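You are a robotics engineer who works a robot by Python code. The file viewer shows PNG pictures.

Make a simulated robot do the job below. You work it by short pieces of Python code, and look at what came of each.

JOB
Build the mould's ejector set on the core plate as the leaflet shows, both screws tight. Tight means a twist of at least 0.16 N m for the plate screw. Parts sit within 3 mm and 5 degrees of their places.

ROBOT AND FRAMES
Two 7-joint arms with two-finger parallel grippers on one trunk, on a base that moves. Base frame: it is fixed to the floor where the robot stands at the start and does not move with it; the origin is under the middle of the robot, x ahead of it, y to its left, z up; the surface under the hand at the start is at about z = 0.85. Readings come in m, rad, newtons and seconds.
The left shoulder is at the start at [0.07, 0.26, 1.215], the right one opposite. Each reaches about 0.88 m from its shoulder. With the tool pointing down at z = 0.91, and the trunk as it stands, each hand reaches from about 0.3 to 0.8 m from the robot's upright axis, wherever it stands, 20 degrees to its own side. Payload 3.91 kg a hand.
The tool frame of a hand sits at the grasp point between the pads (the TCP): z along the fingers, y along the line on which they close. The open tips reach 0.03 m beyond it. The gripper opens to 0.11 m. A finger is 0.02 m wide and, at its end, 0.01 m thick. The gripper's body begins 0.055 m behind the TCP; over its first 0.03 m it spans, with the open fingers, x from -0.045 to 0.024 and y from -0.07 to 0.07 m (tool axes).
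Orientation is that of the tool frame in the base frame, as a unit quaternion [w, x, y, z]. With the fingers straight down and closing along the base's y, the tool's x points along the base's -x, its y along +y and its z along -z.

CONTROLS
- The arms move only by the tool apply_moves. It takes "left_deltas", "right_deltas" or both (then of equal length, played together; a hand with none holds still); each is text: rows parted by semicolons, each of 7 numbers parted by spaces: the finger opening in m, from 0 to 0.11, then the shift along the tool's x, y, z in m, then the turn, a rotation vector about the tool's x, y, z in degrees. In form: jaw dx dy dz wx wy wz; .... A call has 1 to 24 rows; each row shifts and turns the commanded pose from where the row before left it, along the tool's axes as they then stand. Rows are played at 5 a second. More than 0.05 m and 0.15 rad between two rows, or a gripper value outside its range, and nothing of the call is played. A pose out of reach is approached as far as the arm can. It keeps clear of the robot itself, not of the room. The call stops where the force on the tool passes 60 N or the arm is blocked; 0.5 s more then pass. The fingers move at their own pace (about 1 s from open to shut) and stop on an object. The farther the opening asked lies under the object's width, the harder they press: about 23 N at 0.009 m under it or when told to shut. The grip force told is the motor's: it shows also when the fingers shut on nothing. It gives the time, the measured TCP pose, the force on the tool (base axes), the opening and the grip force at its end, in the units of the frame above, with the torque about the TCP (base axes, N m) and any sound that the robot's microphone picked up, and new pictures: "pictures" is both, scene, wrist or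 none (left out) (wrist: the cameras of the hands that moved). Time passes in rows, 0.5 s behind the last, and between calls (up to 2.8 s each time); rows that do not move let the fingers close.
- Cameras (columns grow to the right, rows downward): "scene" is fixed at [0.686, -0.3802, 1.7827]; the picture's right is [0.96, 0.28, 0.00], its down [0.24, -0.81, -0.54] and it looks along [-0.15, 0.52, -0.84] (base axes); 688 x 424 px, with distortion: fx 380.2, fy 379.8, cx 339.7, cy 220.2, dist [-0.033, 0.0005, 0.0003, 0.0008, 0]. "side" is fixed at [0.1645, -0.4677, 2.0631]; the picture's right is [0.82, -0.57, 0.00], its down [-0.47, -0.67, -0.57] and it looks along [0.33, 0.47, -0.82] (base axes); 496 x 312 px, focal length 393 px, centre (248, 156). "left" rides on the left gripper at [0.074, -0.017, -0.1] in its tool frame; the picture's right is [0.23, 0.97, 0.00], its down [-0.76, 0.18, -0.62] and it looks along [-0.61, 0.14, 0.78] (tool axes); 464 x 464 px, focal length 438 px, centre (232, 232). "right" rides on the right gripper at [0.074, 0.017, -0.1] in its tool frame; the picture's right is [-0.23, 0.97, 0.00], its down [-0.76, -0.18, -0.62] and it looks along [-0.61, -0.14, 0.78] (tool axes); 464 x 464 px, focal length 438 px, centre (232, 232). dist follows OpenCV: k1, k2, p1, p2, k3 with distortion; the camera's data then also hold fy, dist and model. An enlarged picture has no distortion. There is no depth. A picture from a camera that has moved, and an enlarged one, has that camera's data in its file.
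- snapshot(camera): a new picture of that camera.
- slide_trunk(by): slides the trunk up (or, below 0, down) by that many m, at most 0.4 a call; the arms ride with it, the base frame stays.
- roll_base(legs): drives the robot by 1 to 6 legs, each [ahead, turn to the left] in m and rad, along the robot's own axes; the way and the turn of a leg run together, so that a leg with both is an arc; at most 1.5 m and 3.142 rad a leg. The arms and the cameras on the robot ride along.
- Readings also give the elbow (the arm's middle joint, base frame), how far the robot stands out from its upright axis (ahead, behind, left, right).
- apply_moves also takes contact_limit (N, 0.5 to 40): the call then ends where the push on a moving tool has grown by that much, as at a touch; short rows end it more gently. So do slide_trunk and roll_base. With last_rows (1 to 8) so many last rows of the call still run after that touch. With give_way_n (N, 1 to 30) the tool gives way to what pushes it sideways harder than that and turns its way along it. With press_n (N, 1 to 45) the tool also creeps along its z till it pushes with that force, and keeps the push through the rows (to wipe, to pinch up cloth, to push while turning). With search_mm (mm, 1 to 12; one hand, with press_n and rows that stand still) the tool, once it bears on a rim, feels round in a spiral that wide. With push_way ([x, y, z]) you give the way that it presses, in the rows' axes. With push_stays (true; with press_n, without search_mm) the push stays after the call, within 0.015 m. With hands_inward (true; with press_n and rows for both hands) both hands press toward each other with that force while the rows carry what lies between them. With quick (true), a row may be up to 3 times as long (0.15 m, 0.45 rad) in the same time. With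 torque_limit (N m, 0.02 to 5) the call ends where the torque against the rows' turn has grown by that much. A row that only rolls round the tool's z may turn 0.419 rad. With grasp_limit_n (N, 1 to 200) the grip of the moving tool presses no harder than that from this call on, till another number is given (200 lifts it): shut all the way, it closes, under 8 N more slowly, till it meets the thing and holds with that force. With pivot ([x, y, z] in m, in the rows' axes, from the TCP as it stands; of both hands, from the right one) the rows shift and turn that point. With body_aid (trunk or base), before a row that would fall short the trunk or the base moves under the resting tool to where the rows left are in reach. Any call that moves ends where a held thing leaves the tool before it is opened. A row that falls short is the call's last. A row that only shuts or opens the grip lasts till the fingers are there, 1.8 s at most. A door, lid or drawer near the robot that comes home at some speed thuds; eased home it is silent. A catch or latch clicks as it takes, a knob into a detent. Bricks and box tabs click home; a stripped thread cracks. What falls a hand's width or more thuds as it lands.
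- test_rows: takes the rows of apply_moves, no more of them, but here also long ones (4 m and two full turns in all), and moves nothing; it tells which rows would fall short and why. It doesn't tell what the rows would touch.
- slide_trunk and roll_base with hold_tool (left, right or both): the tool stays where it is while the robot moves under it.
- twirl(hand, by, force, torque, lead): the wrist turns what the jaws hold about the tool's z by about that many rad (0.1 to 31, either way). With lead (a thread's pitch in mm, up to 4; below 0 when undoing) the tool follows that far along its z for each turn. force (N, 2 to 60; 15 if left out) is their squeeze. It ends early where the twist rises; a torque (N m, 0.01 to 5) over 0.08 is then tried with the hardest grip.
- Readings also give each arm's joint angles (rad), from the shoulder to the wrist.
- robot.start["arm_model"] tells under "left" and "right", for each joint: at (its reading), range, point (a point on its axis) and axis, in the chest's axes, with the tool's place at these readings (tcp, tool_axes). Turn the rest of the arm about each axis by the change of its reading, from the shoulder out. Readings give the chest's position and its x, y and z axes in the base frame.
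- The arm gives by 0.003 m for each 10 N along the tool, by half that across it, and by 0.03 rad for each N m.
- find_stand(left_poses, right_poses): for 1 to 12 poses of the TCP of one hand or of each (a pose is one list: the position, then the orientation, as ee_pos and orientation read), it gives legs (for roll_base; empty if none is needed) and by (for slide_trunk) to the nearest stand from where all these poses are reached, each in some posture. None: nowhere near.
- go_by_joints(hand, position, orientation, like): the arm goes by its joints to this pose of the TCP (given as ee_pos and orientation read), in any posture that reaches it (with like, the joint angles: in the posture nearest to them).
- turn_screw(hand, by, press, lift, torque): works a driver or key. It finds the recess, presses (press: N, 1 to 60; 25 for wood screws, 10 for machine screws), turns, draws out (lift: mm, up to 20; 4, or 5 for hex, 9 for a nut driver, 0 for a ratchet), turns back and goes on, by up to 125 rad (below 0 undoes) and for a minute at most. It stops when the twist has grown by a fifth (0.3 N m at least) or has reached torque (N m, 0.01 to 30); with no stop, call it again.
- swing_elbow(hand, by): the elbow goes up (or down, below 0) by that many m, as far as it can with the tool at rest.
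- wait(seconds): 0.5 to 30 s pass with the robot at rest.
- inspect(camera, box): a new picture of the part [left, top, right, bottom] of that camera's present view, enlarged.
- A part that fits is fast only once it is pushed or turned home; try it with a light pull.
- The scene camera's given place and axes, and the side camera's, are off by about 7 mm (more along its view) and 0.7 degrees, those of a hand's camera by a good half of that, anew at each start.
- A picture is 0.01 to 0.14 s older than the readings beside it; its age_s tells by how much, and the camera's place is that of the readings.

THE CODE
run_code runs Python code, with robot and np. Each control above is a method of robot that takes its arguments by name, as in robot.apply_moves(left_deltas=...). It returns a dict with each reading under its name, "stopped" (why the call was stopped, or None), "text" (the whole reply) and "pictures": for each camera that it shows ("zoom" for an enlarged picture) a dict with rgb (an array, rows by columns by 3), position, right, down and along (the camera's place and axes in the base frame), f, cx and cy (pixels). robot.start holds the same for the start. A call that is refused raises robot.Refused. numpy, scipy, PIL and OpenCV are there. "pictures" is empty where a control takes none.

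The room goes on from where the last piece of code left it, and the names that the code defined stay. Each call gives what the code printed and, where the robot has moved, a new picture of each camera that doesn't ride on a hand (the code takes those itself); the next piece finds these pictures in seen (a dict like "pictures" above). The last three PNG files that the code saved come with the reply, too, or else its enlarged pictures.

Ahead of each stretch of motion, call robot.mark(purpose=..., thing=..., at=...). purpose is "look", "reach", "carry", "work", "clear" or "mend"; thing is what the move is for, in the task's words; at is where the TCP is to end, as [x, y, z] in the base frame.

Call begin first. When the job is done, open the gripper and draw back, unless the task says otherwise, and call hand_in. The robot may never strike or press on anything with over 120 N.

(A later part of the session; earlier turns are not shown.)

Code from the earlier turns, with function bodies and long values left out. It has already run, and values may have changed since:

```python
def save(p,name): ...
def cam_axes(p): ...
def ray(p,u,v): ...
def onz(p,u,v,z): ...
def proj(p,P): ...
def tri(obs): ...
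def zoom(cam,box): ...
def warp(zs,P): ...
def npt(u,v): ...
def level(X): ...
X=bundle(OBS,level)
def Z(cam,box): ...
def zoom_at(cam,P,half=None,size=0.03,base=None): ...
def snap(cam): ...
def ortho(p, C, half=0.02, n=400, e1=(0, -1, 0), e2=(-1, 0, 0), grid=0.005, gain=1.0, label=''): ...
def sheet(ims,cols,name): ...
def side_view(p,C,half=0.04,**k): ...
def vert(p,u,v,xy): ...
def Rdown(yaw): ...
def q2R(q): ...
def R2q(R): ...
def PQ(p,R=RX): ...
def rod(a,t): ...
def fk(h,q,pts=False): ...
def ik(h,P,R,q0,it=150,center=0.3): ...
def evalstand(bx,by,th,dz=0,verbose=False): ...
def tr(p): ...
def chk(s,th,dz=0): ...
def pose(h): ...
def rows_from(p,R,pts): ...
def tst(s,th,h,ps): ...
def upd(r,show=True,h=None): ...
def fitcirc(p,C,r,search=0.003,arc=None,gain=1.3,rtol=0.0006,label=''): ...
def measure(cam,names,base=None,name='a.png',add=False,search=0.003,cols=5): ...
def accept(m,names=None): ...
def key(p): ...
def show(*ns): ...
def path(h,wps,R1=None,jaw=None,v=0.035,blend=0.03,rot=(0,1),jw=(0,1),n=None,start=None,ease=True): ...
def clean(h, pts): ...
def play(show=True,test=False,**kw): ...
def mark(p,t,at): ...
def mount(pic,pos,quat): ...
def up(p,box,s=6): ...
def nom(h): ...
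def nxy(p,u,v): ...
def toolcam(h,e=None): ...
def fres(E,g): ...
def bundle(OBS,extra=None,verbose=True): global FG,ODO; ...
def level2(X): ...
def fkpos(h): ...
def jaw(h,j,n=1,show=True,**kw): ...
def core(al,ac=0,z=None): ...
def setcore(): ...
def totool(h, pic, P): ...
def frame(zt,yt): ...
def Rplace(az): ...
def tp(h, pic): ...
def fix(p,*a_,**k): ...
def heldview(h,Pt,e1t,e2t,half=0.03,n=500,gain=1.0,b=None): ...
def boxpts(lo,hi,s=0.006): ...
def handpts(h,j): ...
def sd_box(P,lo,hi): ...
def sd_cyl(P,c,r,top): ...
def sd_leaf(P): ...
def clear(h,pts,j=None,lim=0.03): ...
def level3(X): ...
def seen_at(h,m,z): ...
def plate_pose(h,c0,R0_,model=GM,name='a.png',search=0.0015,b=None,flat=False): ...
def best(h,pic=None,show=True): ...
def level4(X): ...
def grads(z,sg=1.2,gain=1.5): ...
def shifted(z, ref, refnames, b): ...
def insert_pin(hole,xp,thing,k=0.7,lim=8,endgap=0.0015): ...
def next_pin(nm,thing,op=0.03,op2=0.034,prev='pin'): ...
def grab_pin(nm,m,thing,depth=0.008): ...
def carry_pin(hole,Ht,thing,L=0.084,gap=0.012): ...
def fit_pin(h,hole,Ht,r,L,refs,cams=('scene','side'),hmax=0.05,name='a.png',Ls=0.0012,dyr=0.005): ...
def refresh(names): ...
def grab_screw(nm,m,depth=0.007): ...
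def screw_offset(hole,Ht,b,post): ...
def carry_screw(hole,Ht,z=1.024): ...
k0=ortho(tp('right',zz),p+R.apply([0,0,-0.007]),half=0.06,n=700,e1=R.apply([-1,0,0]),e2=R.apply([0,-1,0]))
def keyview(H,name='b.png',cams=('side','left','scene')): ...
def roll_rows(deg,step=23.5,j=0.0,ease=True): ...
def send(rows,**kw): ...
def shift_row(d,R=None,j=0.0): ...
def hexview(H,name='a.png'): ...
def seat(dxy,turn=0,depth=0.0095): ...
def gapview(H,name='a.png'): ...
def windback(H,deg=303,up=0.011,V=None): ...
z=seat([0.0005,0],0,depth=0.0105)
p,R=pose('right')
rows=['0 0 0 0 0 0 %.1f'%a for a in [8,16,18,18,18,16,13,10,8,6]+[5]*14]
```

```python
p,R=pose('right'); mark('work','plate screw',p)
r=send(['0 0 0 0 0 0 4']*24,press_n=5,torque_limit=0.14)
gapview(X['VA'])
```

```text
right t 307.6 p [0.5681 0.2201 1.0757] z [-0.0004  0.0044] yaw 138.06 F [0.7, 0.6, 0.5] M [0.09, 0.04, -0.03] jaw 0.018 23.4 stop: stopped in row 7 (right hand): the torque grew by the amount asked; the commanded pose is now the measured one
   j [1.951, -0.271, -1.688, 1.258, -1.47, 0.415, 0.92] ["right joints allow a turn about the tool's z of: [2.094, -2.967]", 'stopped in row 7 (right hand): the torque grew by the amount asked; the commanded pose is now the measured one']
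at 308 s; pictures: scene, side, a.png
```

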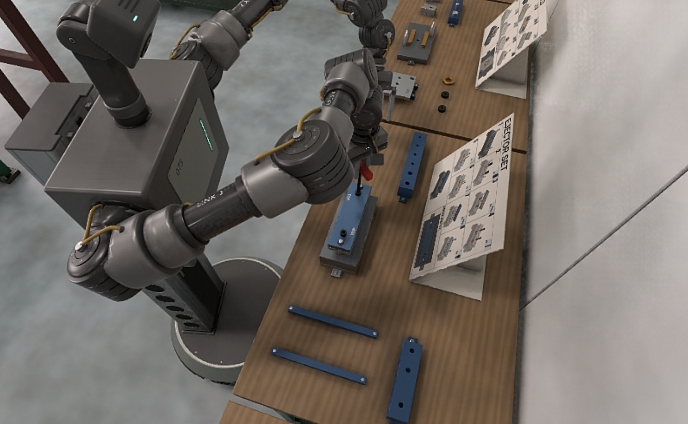

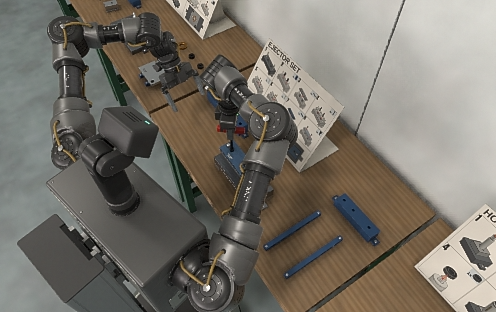

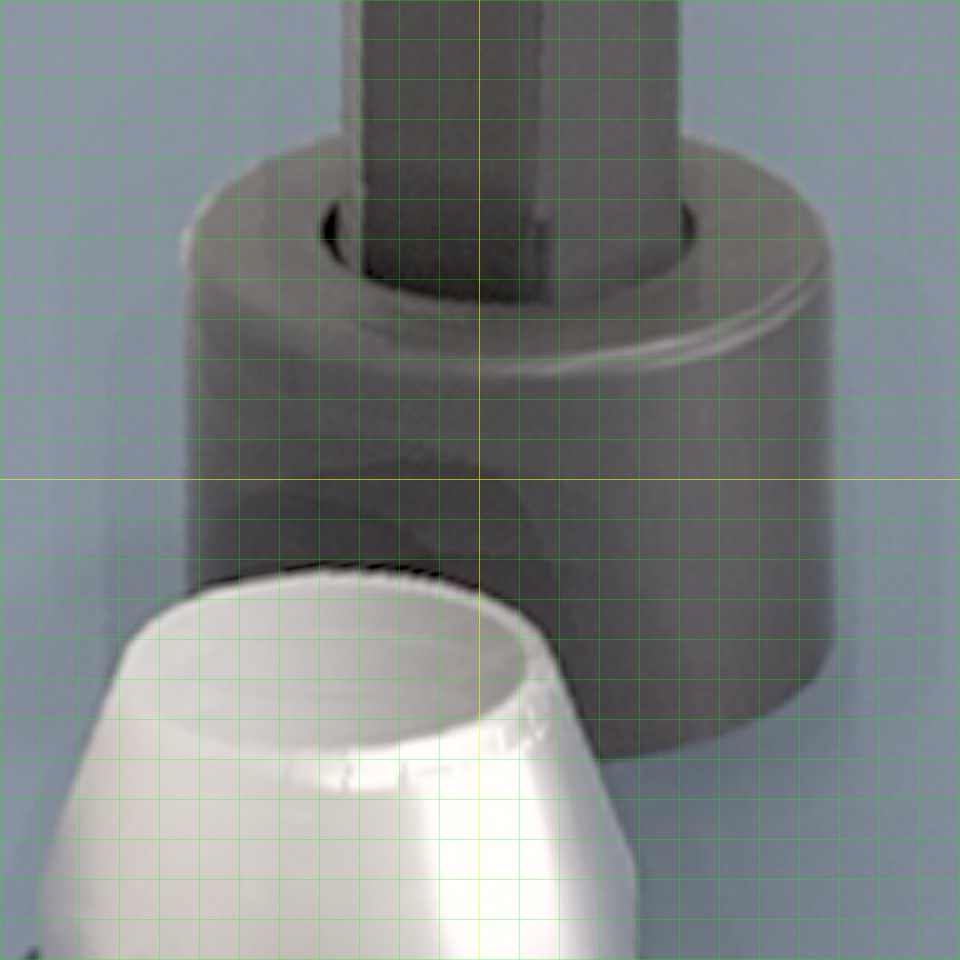

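```python
p,R=pose('right'); mark('work','plate screw',p)
r=send(['0 0 0 0 0 0 1.2']*24,press_n=6,torque_limit=0.27)
gapview(X['VA'])
p,R=pose('right'); zz=Z('right',(60,0,400,340)); k1=ortho(tp('right',zz),p+R.apply([0,0,-0.007]),half=0.06,n=700,e1=R.apply([-1,0,0]),e2=R.apply([0,-1,0]))
sheet([k0,k1],2,'b.png')
```

```text
right t 309.2 p [0.5681 0.2204 1.0757] z [-0.0003  0.0045] yaw 134.36 F [-0.5, 0.6, 1.3] M [0.0, 0.02, 0.02] jaw 0.018 23.5 stop: stopped in row 6 (right hand): the torque grew by the amount asked; the commanded pose is now the measured one
   j [1.946, -0.272, -1.681, 1.253, -1.478, 0.408, 0.983] ["right joints allow a turn about the tool's z of: [1.92, -3.142]", 'stopped in row 6 (right hand): the torque grew by the amount asked; the commanded pose is now the measured one']
at 309 s; pictures: scene, side, a.png, b.png
```

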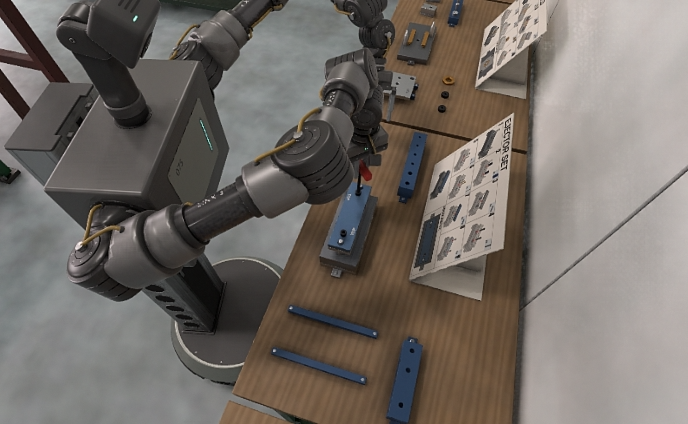

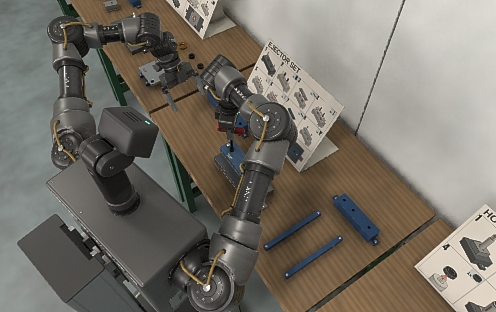

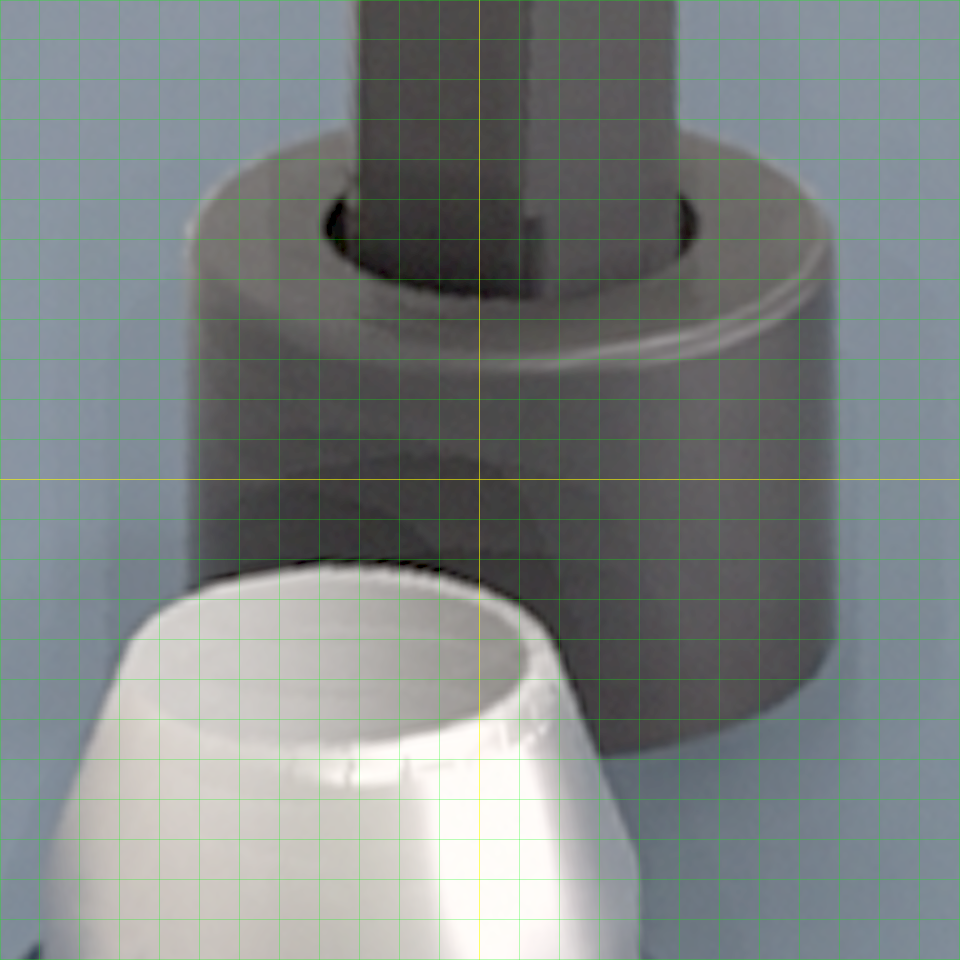

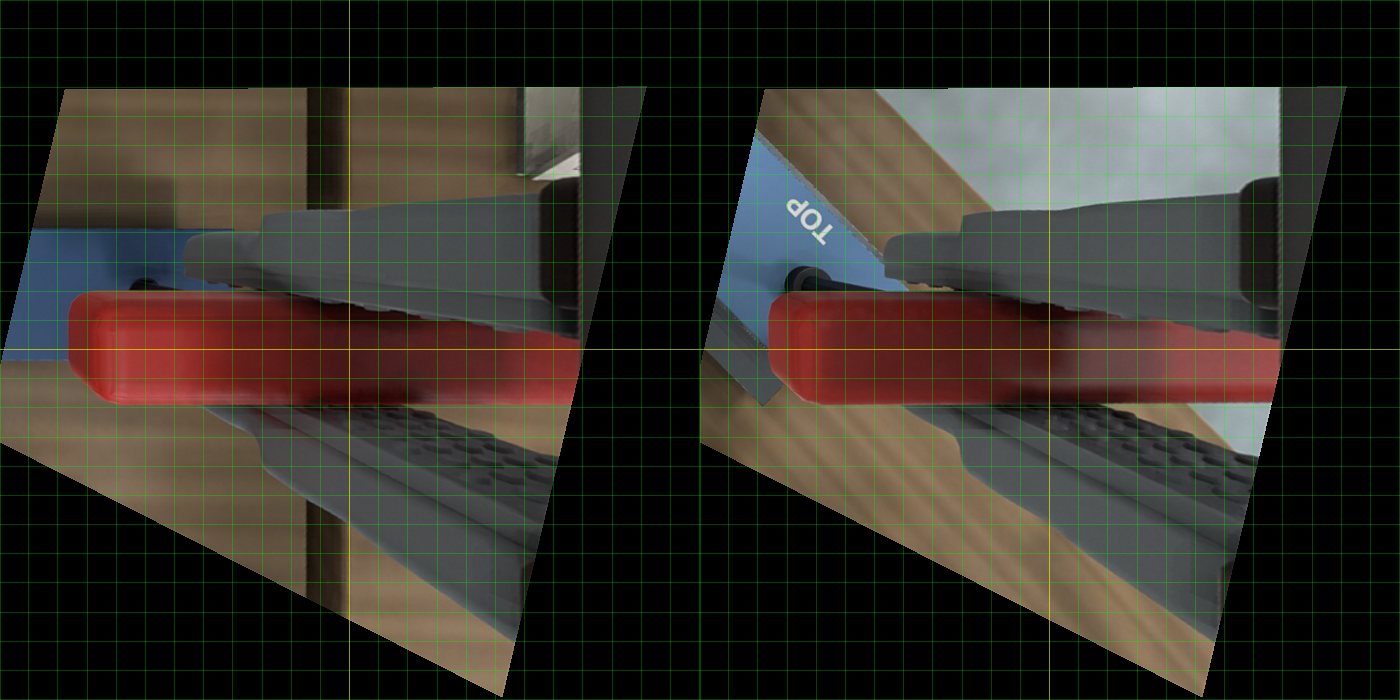

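```python
p,R=pose('right'); mark('work','plate screw',p)
r=send(['0 0 0 0 0 0 0.7']*3+['0 0 0 0 0 0 0']*3,torque_limit=0.34)
```

```text
right t 311.3 p [0.5682 0.2205 1.0757] z [-0.0002  0.0045] yaw 132.46 F [0.2, 2.0, -2.0] M [0.03, 0.1, 0.29] jaw 0.018 22.6 stop: None
   j [1.986, -0.272, -1.747, 1.283, -1.401, 0.464, 1.047] ["right joints allow a turn about the tool's z of: [1.92, -2.618]"]
at 311 s; pictures: scene, side
```

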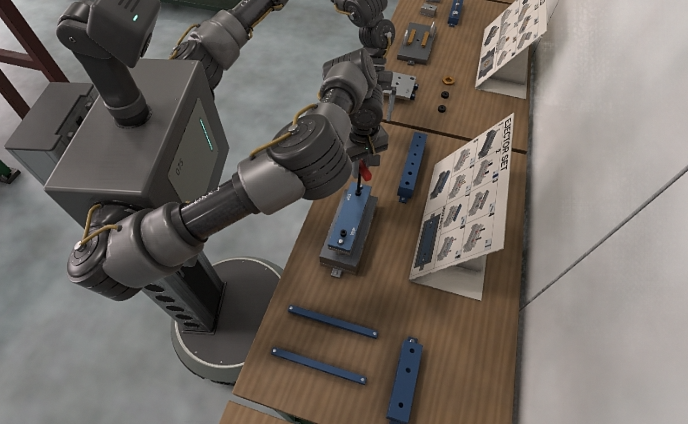

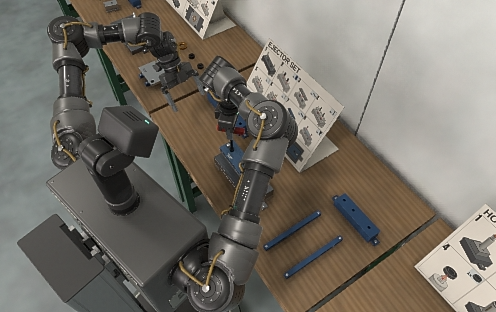

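```python
H=X['SB']
sheet([ortho(zoom_at(c,H,size=0.015),H,half=0.012,n=480,gain=1.9,grid=0,label=c) for c in ('left','scene','side')],3,'a.png')
```

```text
at 311 s; pictures: a.png
```

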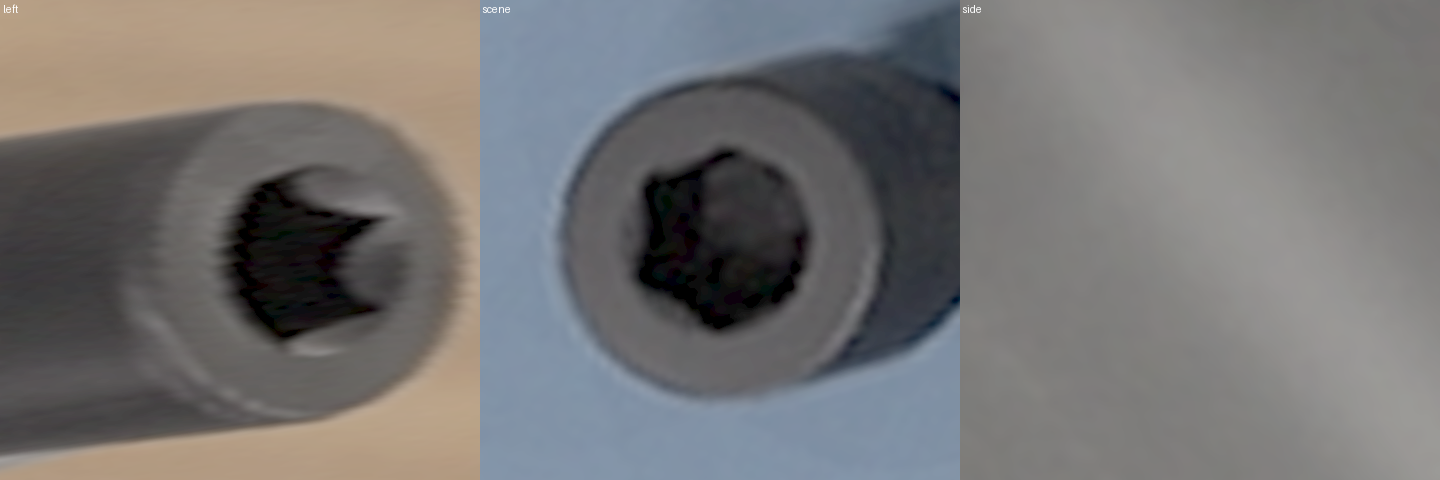

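```python
p,R=pose('right'); yaw0=132.46-360
Tb=np.array([0.5665,0.0858,1.0938])
mark('carry','hex key',Tb)
pts=[(p,Rdown(np.radians(yaw0+3)),0.0)]
for dz in (0.005,0.015,0.025): pts.append((p+[0,0,dz],Rdown(np.radians(yaw0+3)),0.0))
P0=p+[0,0,0.025]; P1=np.array([Tb[0],Tb[1],1.103]); n=10; w_=np.array([min(1,(k+1)/3,(n-k)/3) for k in range(n)]); s_=np.cumsum(w_)/w_.sum()
for k in range(n): pts.append((P0+(P1-P0)*s_[k]+[0,0,0.006*np.sin(np.pi*s_[k])],Rdown(np.radians(yaw0+3+8*(k+1))),0.0))
y1=yaw0+83; rem=-34-y1
for f in np.cumsum([0.12,0.19,0.19,0.19,0.19,0.12]): pts.append((P1,Rdown(np.radians(y1+rem*f)),0.0))
pts+=[(P1+(Tb-P1)*t,Rdown(np.radians(-34)),0.0) for t in (0.45,0.85,1.0)]
r=play(right=pts); best('right')
keyview(X['SB']); hexview(X['SB'])
```

```text
right t 316.4 p [0.5649 0.087  1.0934] z [ 0.0013 -0.0025] yaw -34.44 F [-0.5, 0.7, -1.5] M [0.0, 0.01, -0.03] jaw 0.018 23.3 stop: None
  err mm [-1.6  1.2 -0.4] rot [-0.14 -0.08 -0.44] rows 23
   ["right joints allow a turn about the tool's z of: [5.061, -1.047]"]
ee [0.5649 0.087  1.0934] cam [0.5653 0.0873 1.0925] fk [0.5656 0.0879 1.0935]
at 316 s; pictures: scene, side, b.png, a.png
```

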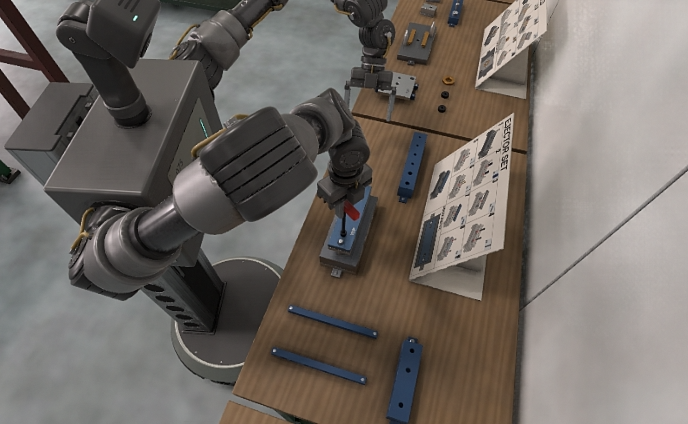

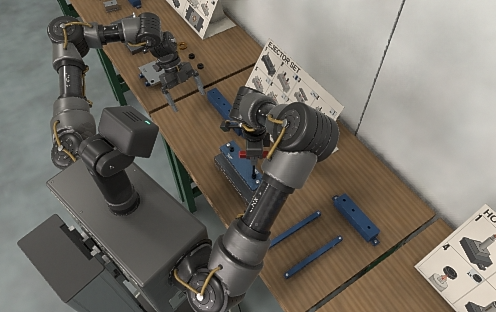

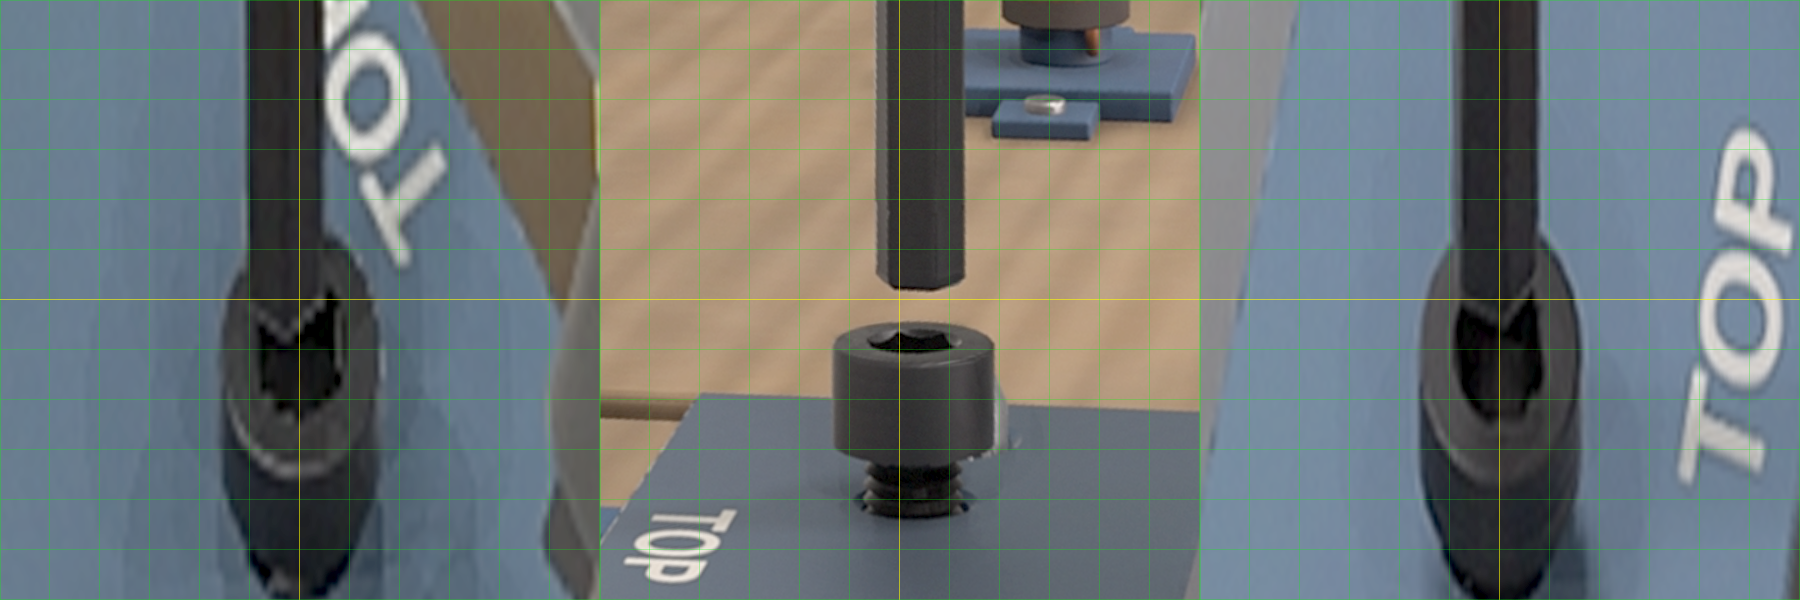

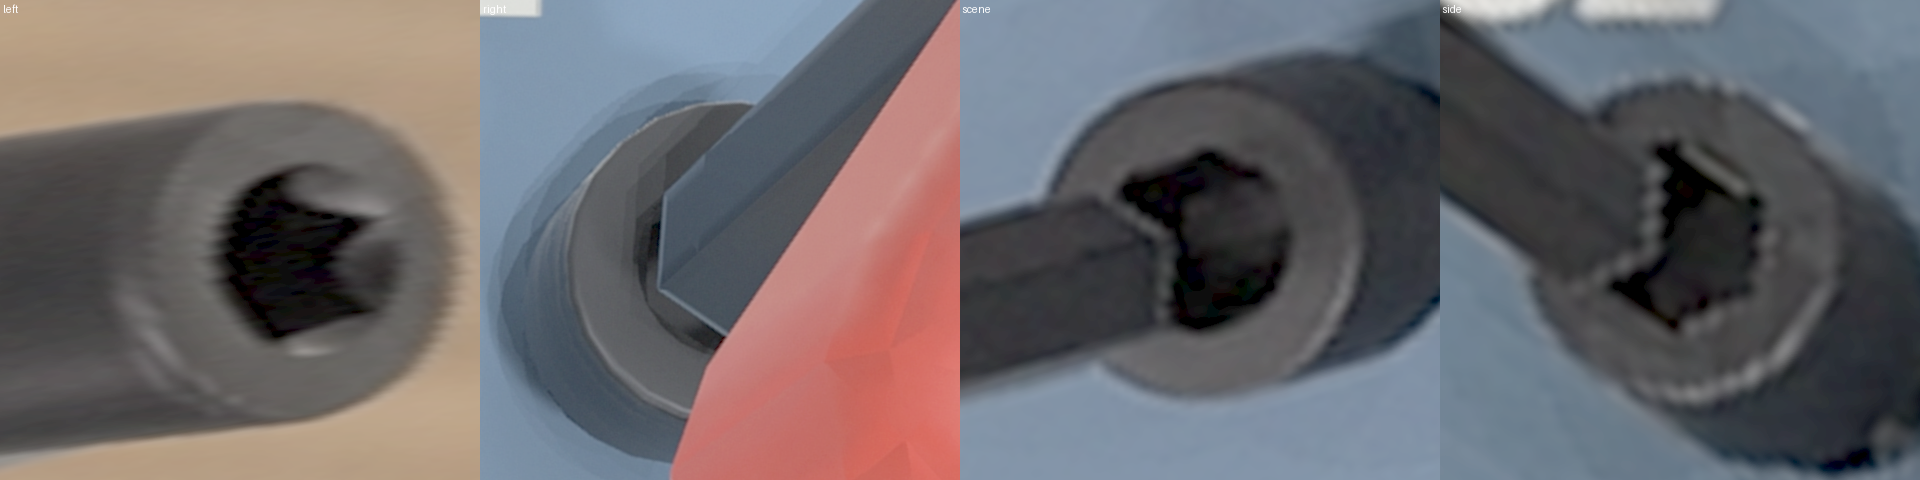

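```python
z=seat([0.0008,-0.0013],0,depth=0.0135)
if z<1.0838:
    p,R=pose('right'); mark('work','plate screw',p+[0,0,-0.0012])
    r=send(roll_rows(270,step=15),press_n=7,torque_limit=0.15); best('right')
keyview(X['SB']); gapview(X['VB']+[0,0,0.004])
```

```text
right t 318.9 p [0.5675 0.0862 1.0817] z [ 0.0007 -0.0044] yaw -34.44 F [-0.9, -0.5, 0.2] M [-0.03, 0.07, -0.03] jaw 0.018 23.6 stop: stopped in row 9 (right hand): the force on the tool changed by as much as was asked; the commanded pose now lies on the row's line, as far along as the tool got
   j [2.299, 0.014, -2.117, 1.899, -0.845, 0.532, -2.004] ["right joints allow a turn about the tool's z of: [5.061, -1.047]", "stopped in row 9 (right hand): the force on the tool changed by as much as was asked; the commanded pose now lies on the row's line, as far along as the tool got"]
down 0.0116 z 1.0813
right t 323.4 p [0.566  0.0846 1.0809] z [0.0043 0.009 ] yaw 55.79 F [0.2, 1.4, 4.8] M [0.06, 0.04, -0.02] jaw 0.018 23.1 stop: None
   j [1.957, 0.113, -1.625, 1.85, -1.447, 0.358, 2.576] ["right joints allow a turn about the tool's z of: [0.349, -5.76]"]
ee [0.566  0.0846 1.0809] cam [0.5667 0.0856 1.0813] fk [0.5648 0.0854 1.0794]
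at 323 s; pictures: scene, side, b.png, a.png
```

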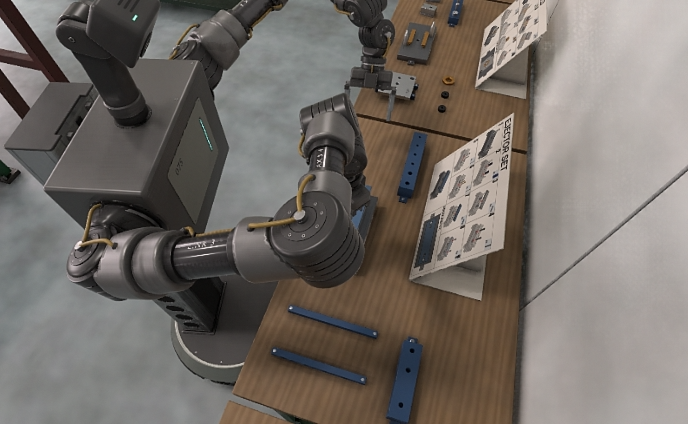

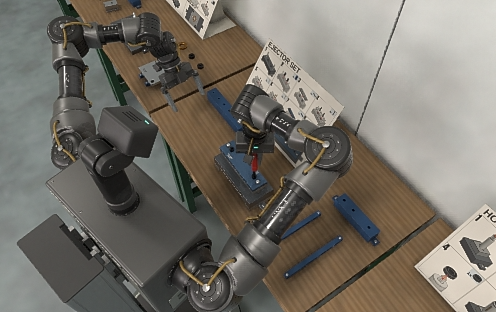

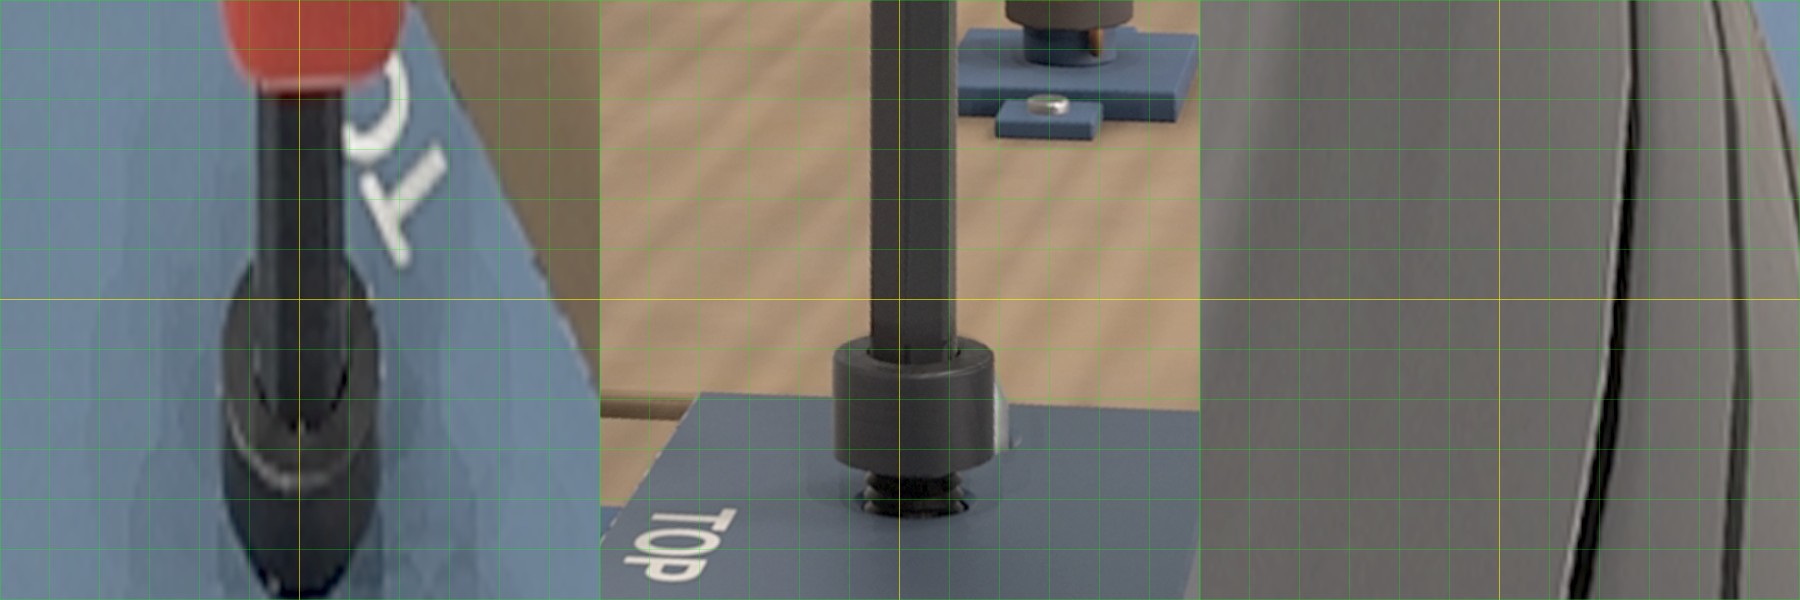

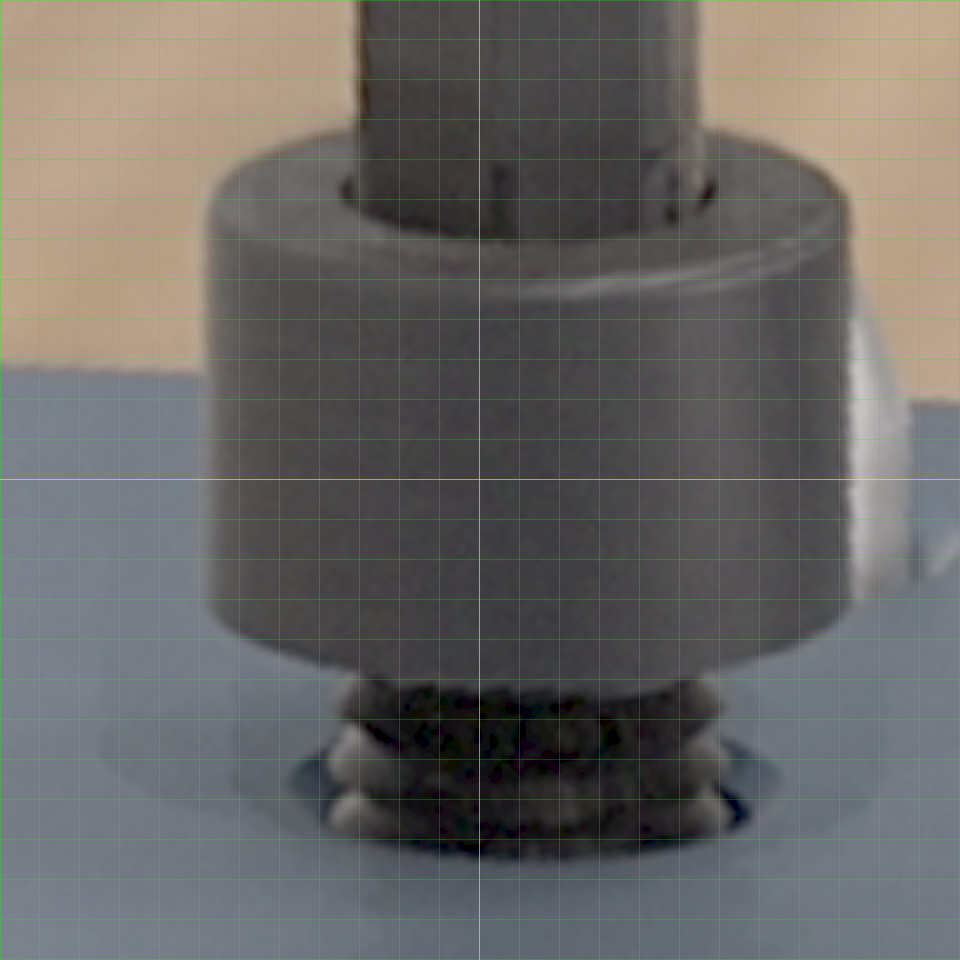

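```python
def windback(H,deg=302,up=0.0115,V=None):
    p,R=pose('right'); mark('work','plate screw',p+[0,0,up])
    r=send(['0 0 0 %.4f 0 0 0'%(-up*0.4),'0 0 0 %.4f 0 0 0'%(-up*0.45),'0 0 0 %.4f 0 0 0'%(-up*0.15)]+roll_rows(-deg))
    best('right'); keyview(H,cams=('side','left','scene')); hexview(H,'c.png')
    if V is not None: gapview(V)
windback(X['SB']-[0,0,0.0012])
```

```text
right t 327.5 p [0.5662 0.0854 1.0893] z [0. 0.] yaw -2.06 F [0.2, 0.7, -0.4] M [0.0, 0.04, 0.0] jaw 0.018 22.9 stop: None
   j [2.351, -0.002, -2.171, 1.904, -0.766, 0.562, -2.55] ["right joints allow a turn about the tool's z of: [5.585, -0.524]"]
ee [0.5662 0.0854 1.0893] cam [0.5683 0.0858 1.0888] fk [0.5661 0.0848 1.0895]
at 328 s; pictures: scene, side, b.png, c.png
```

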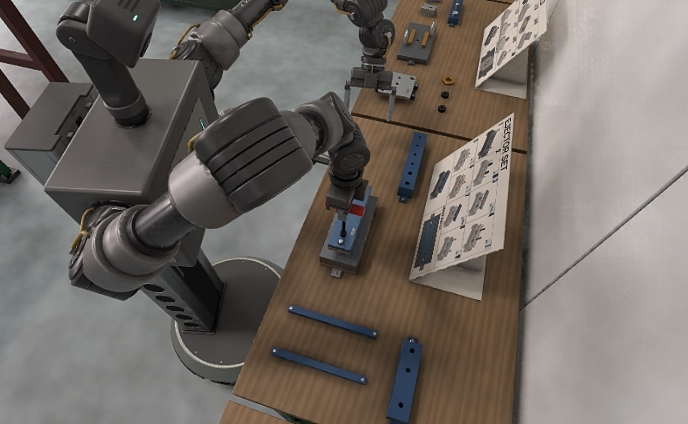

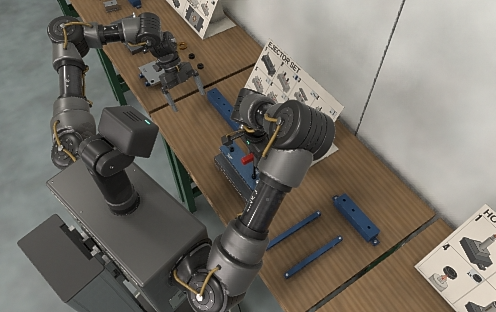

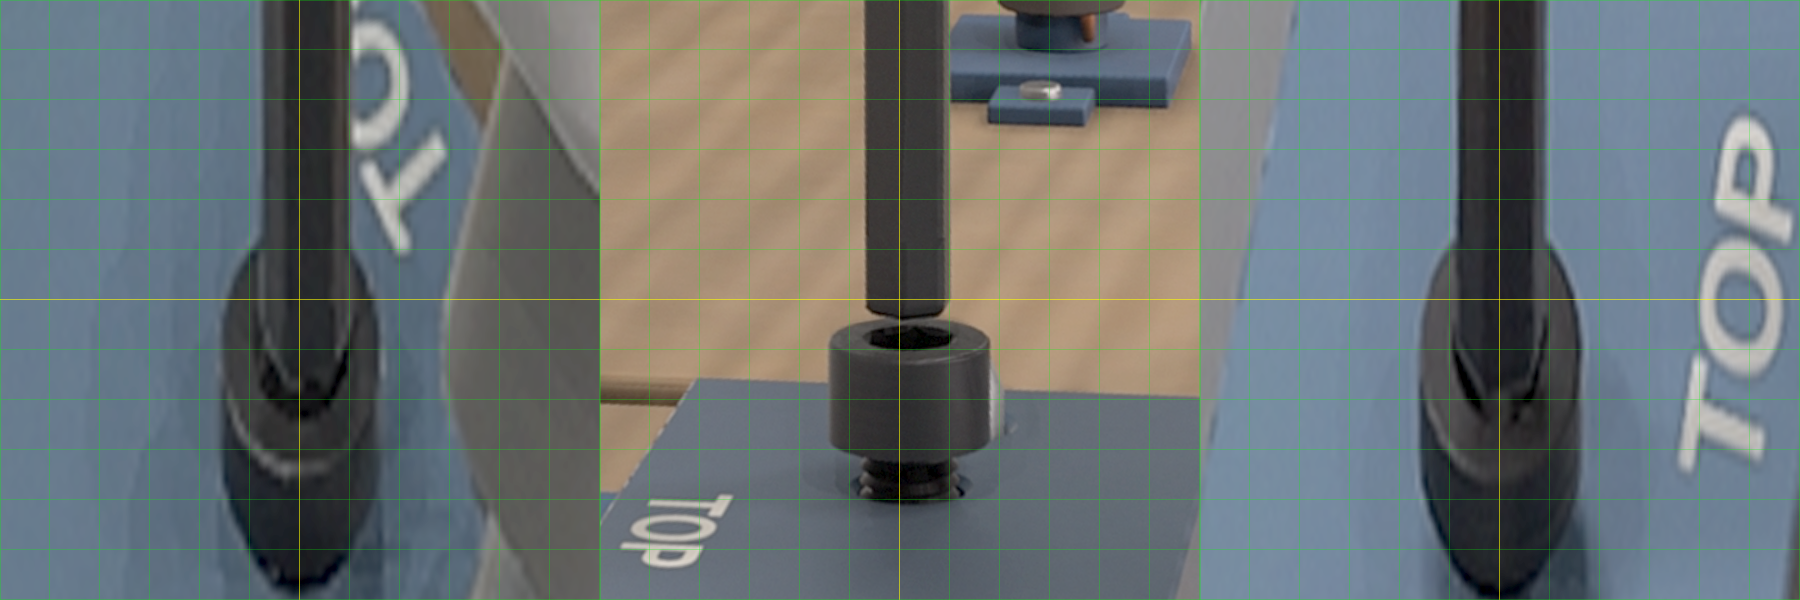

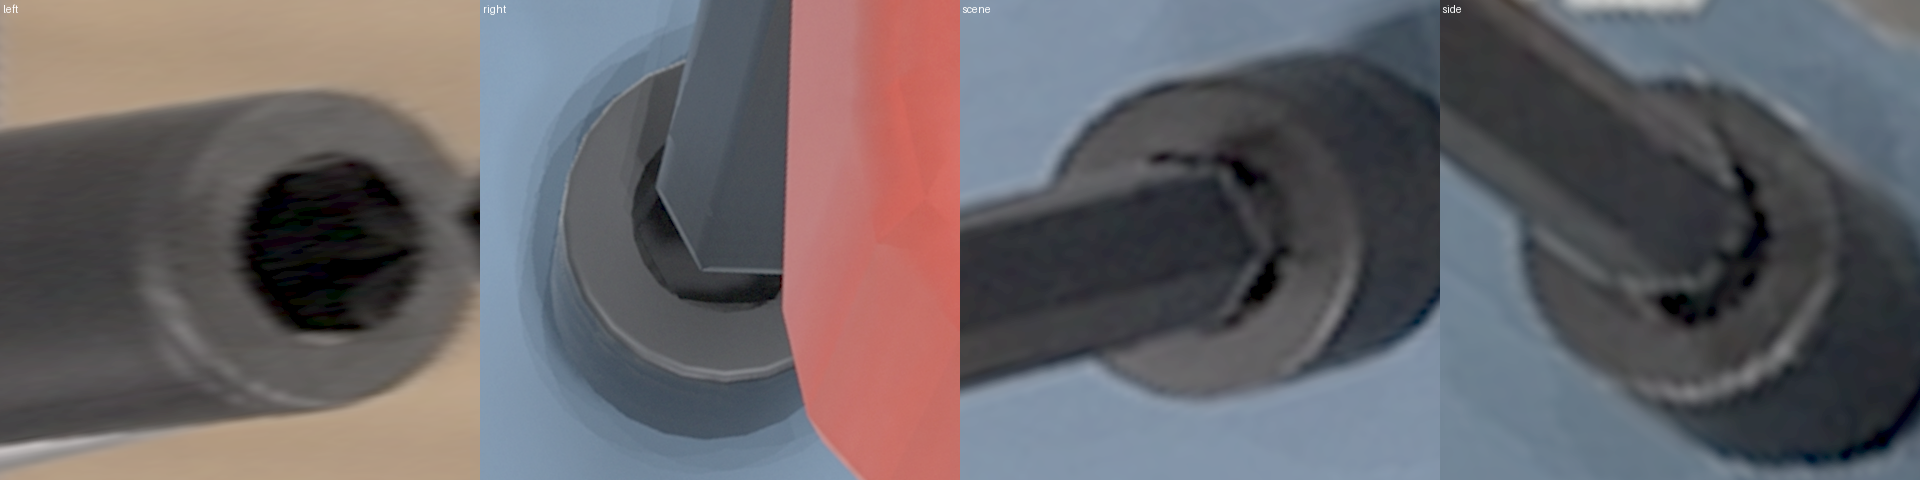

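```python
def cycle(dxy,zmax,H,turn=0,V=None):
    z=seat(dxy,turn,depth=0.0105)
    if z<zmax:
        p,R=pose('right'); mark('work','plate screw',p+[0,0,-0.0013])
        r=send(roll_rows(300,step=20),press_n=5,torque_limit=0.15)
        if not r['stopped']: return windback(H,deg=301,V=V)
    keyview(H); hexview(H,'c.png')
cycle([-0.0002,0.0007],1.0828,X['SB']-[0,0,0.0024])
```

```text
right t 329.9 p [0.5663 0.0865 1.0808] z [ 0.0019 -0.004 ] yaw -2.41 F [1.0, -0.4, -1.7] M [-0.03, -0.05, 0.04] jaw 0.018 23.1 stop: stopped in row 8 (right hand): the force on the tool changed by as much as was asked; the commanded pose now lies on the row's line, as far along as the tool got
   j [2.334, -0.009, -2.173, 1.906, -0.768, 0.541, -2.543] ["right joints allow a turn about the tool's z of: [5.585, -0.524]", "stopped in row 8 (right hand): the force on the tool changed by as much as was asked; the commanded pose now lies on the row's line, as far along as the tool got"]
down 0.0083 z 1.0808
right t 333.7 p [0.5659 0.0855 1.0793] z [ 0.0019 -0.0035] yaw 57.64 F [0.8, -0.1, 2.5] M [0.02, -0.05, 0.05] jaw 0.018 23.4 stop: None
   j [1.951, 0.103, -1.625, 1.836, -1.457, 0.361, 2.538] ["right joints allow a turn about the tool's z of: [0.349, -5.76]"]
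right t 337.8 p [0.5661 0.0835 1.0882] z [0.    0.002] yaw -1.49 F [0.9, -0.1, -1.8] M [-0.02, 0.01, -0.01] jaw 0.018 23.4 stop: None
   j [2.346, 0.002, -2.162, 1.904, -0.773, 0.557, -2.56] ["right joints allow a turn about the tool's z of: [5.585, -0.524]"]
ee [0.5661 0.0835 1.0882] cam [0.5676 0.0849 1.0872] fk [0.5659 0.0859 1.0898]
at 338 s; pictures: scene, side, b.png, c.png
```

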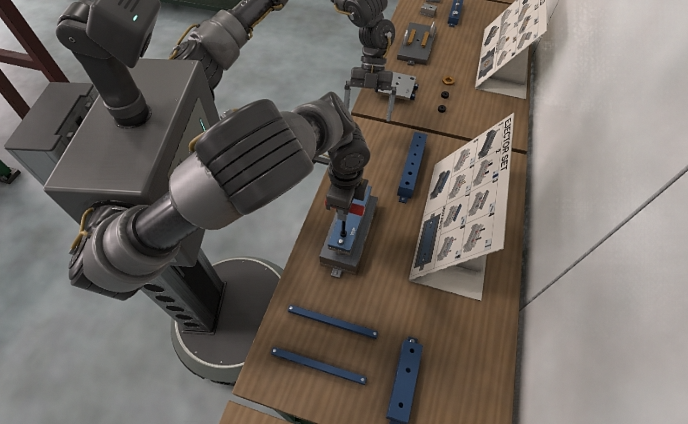

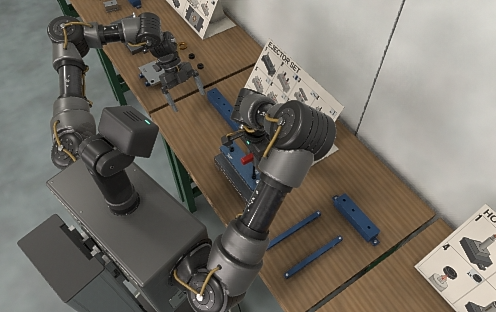

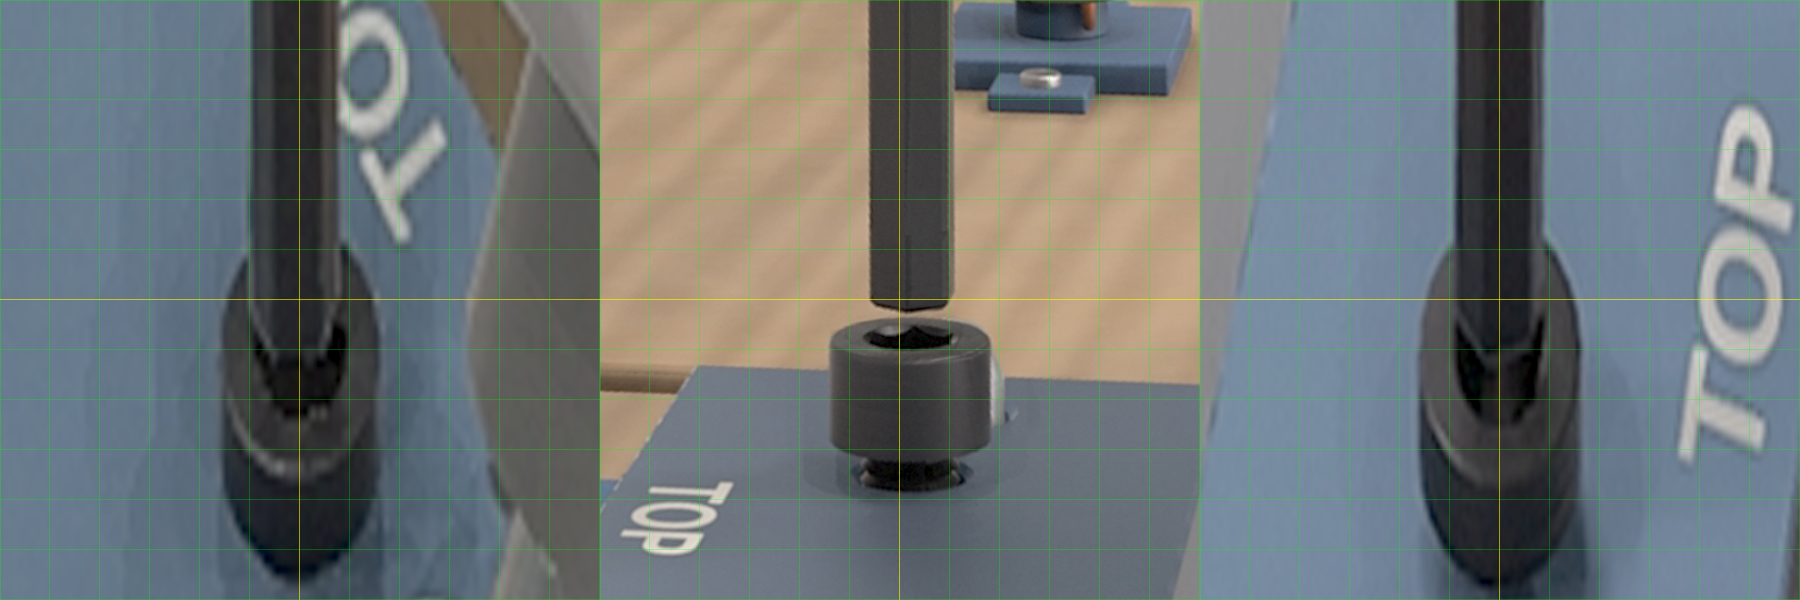

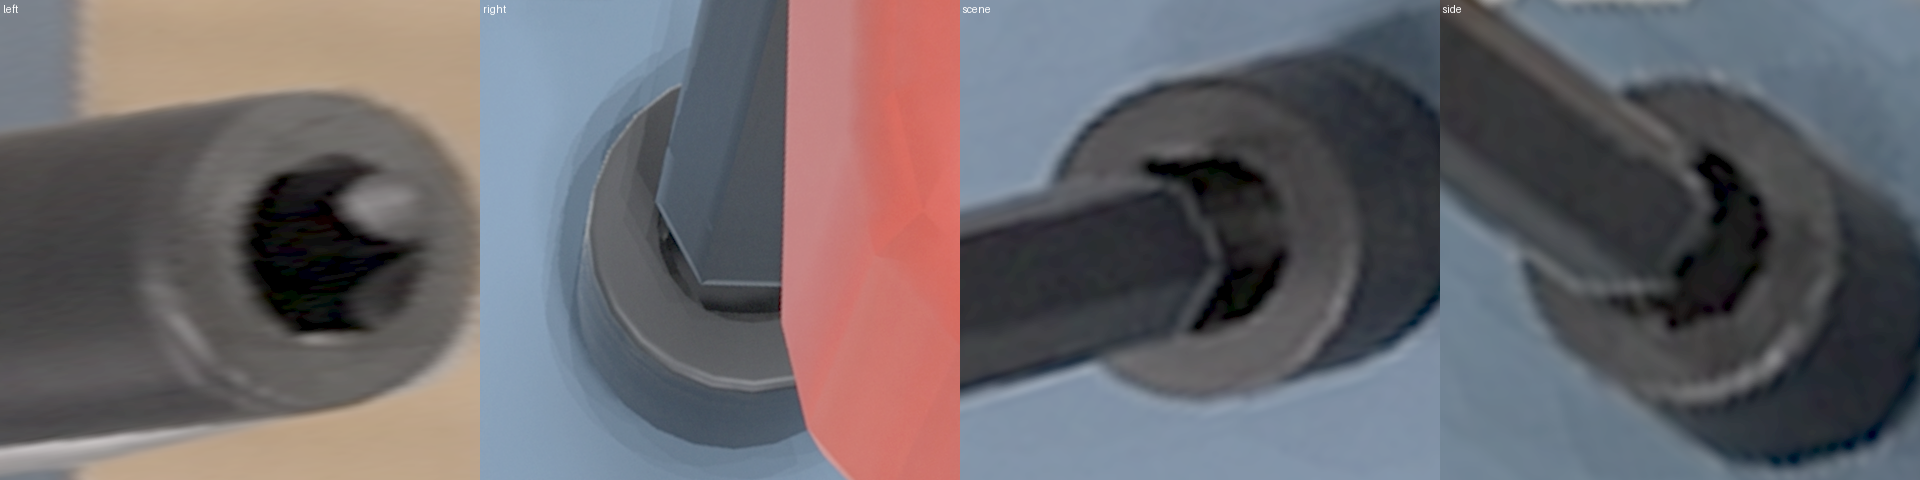

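```python
cycle([0.0002,-0.0005],1.0815,X['SB']-[0,0,0.0037])
```

```text
right t 340.2 p [0.5662 0.0848 1.0792] z [0. 0.] yaw -1.49 F [-0.2, 0.6, 0.9] M [0.0, 0.03, 0.0] jaw 0.018 22.4 stop: stopped in row 8 (right hand): the force on the tool changed by as much as was asked; the commanded pose now lies on the row's line, as far along as the tool got
   j [2.325, -0.003, -2.169, 1.906, -0.771, 0.536, -2.56] ["right joints allow a turn about the tool's z of: [5.585, -0.524]", "stopped in row 8 (right hand): the force on the tool changed by as much as was asked; the commanded pose now lies on the row's line, as far along as the tool got"]
down 0.0086 z 1.0791
right t 344.0 p [0.5661 0.0862 1.0777] z [0.0045 0.0002] yaw 58.67 F [0.5, -1.1, 2.1] M [-0.08, -0.05, 0.03] jaw 0.018 22.6 stop: None
   j [1.946, 0.106, -1.621, 1.843, -1.459, 0.351, 2.524] ["right joints allow a turn about the tool's z of: [0.349, -5.585]"]
right t 348.0 p [0.5666 0.086  1.0877] z [0.002 0.002] yaw -0.23 F [0.8, -0.2, -0.4] M [0.0, 0.0, 0.0] jaw 0.018 22.9 stop: None
   j [2.391, -0.031, -2.243, 1.911, -0.665, 0.569, -2.553] ["right joints allow a turn about the tool's z of: [5.76, -0.524]"]
ee [0.5666 0.086  1.0877] cam [0.5673 0.0857 1.0878] fk [0.567  0.085  1.0879]
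at 348 s; pictures: scene, side, b.png, c.png
```

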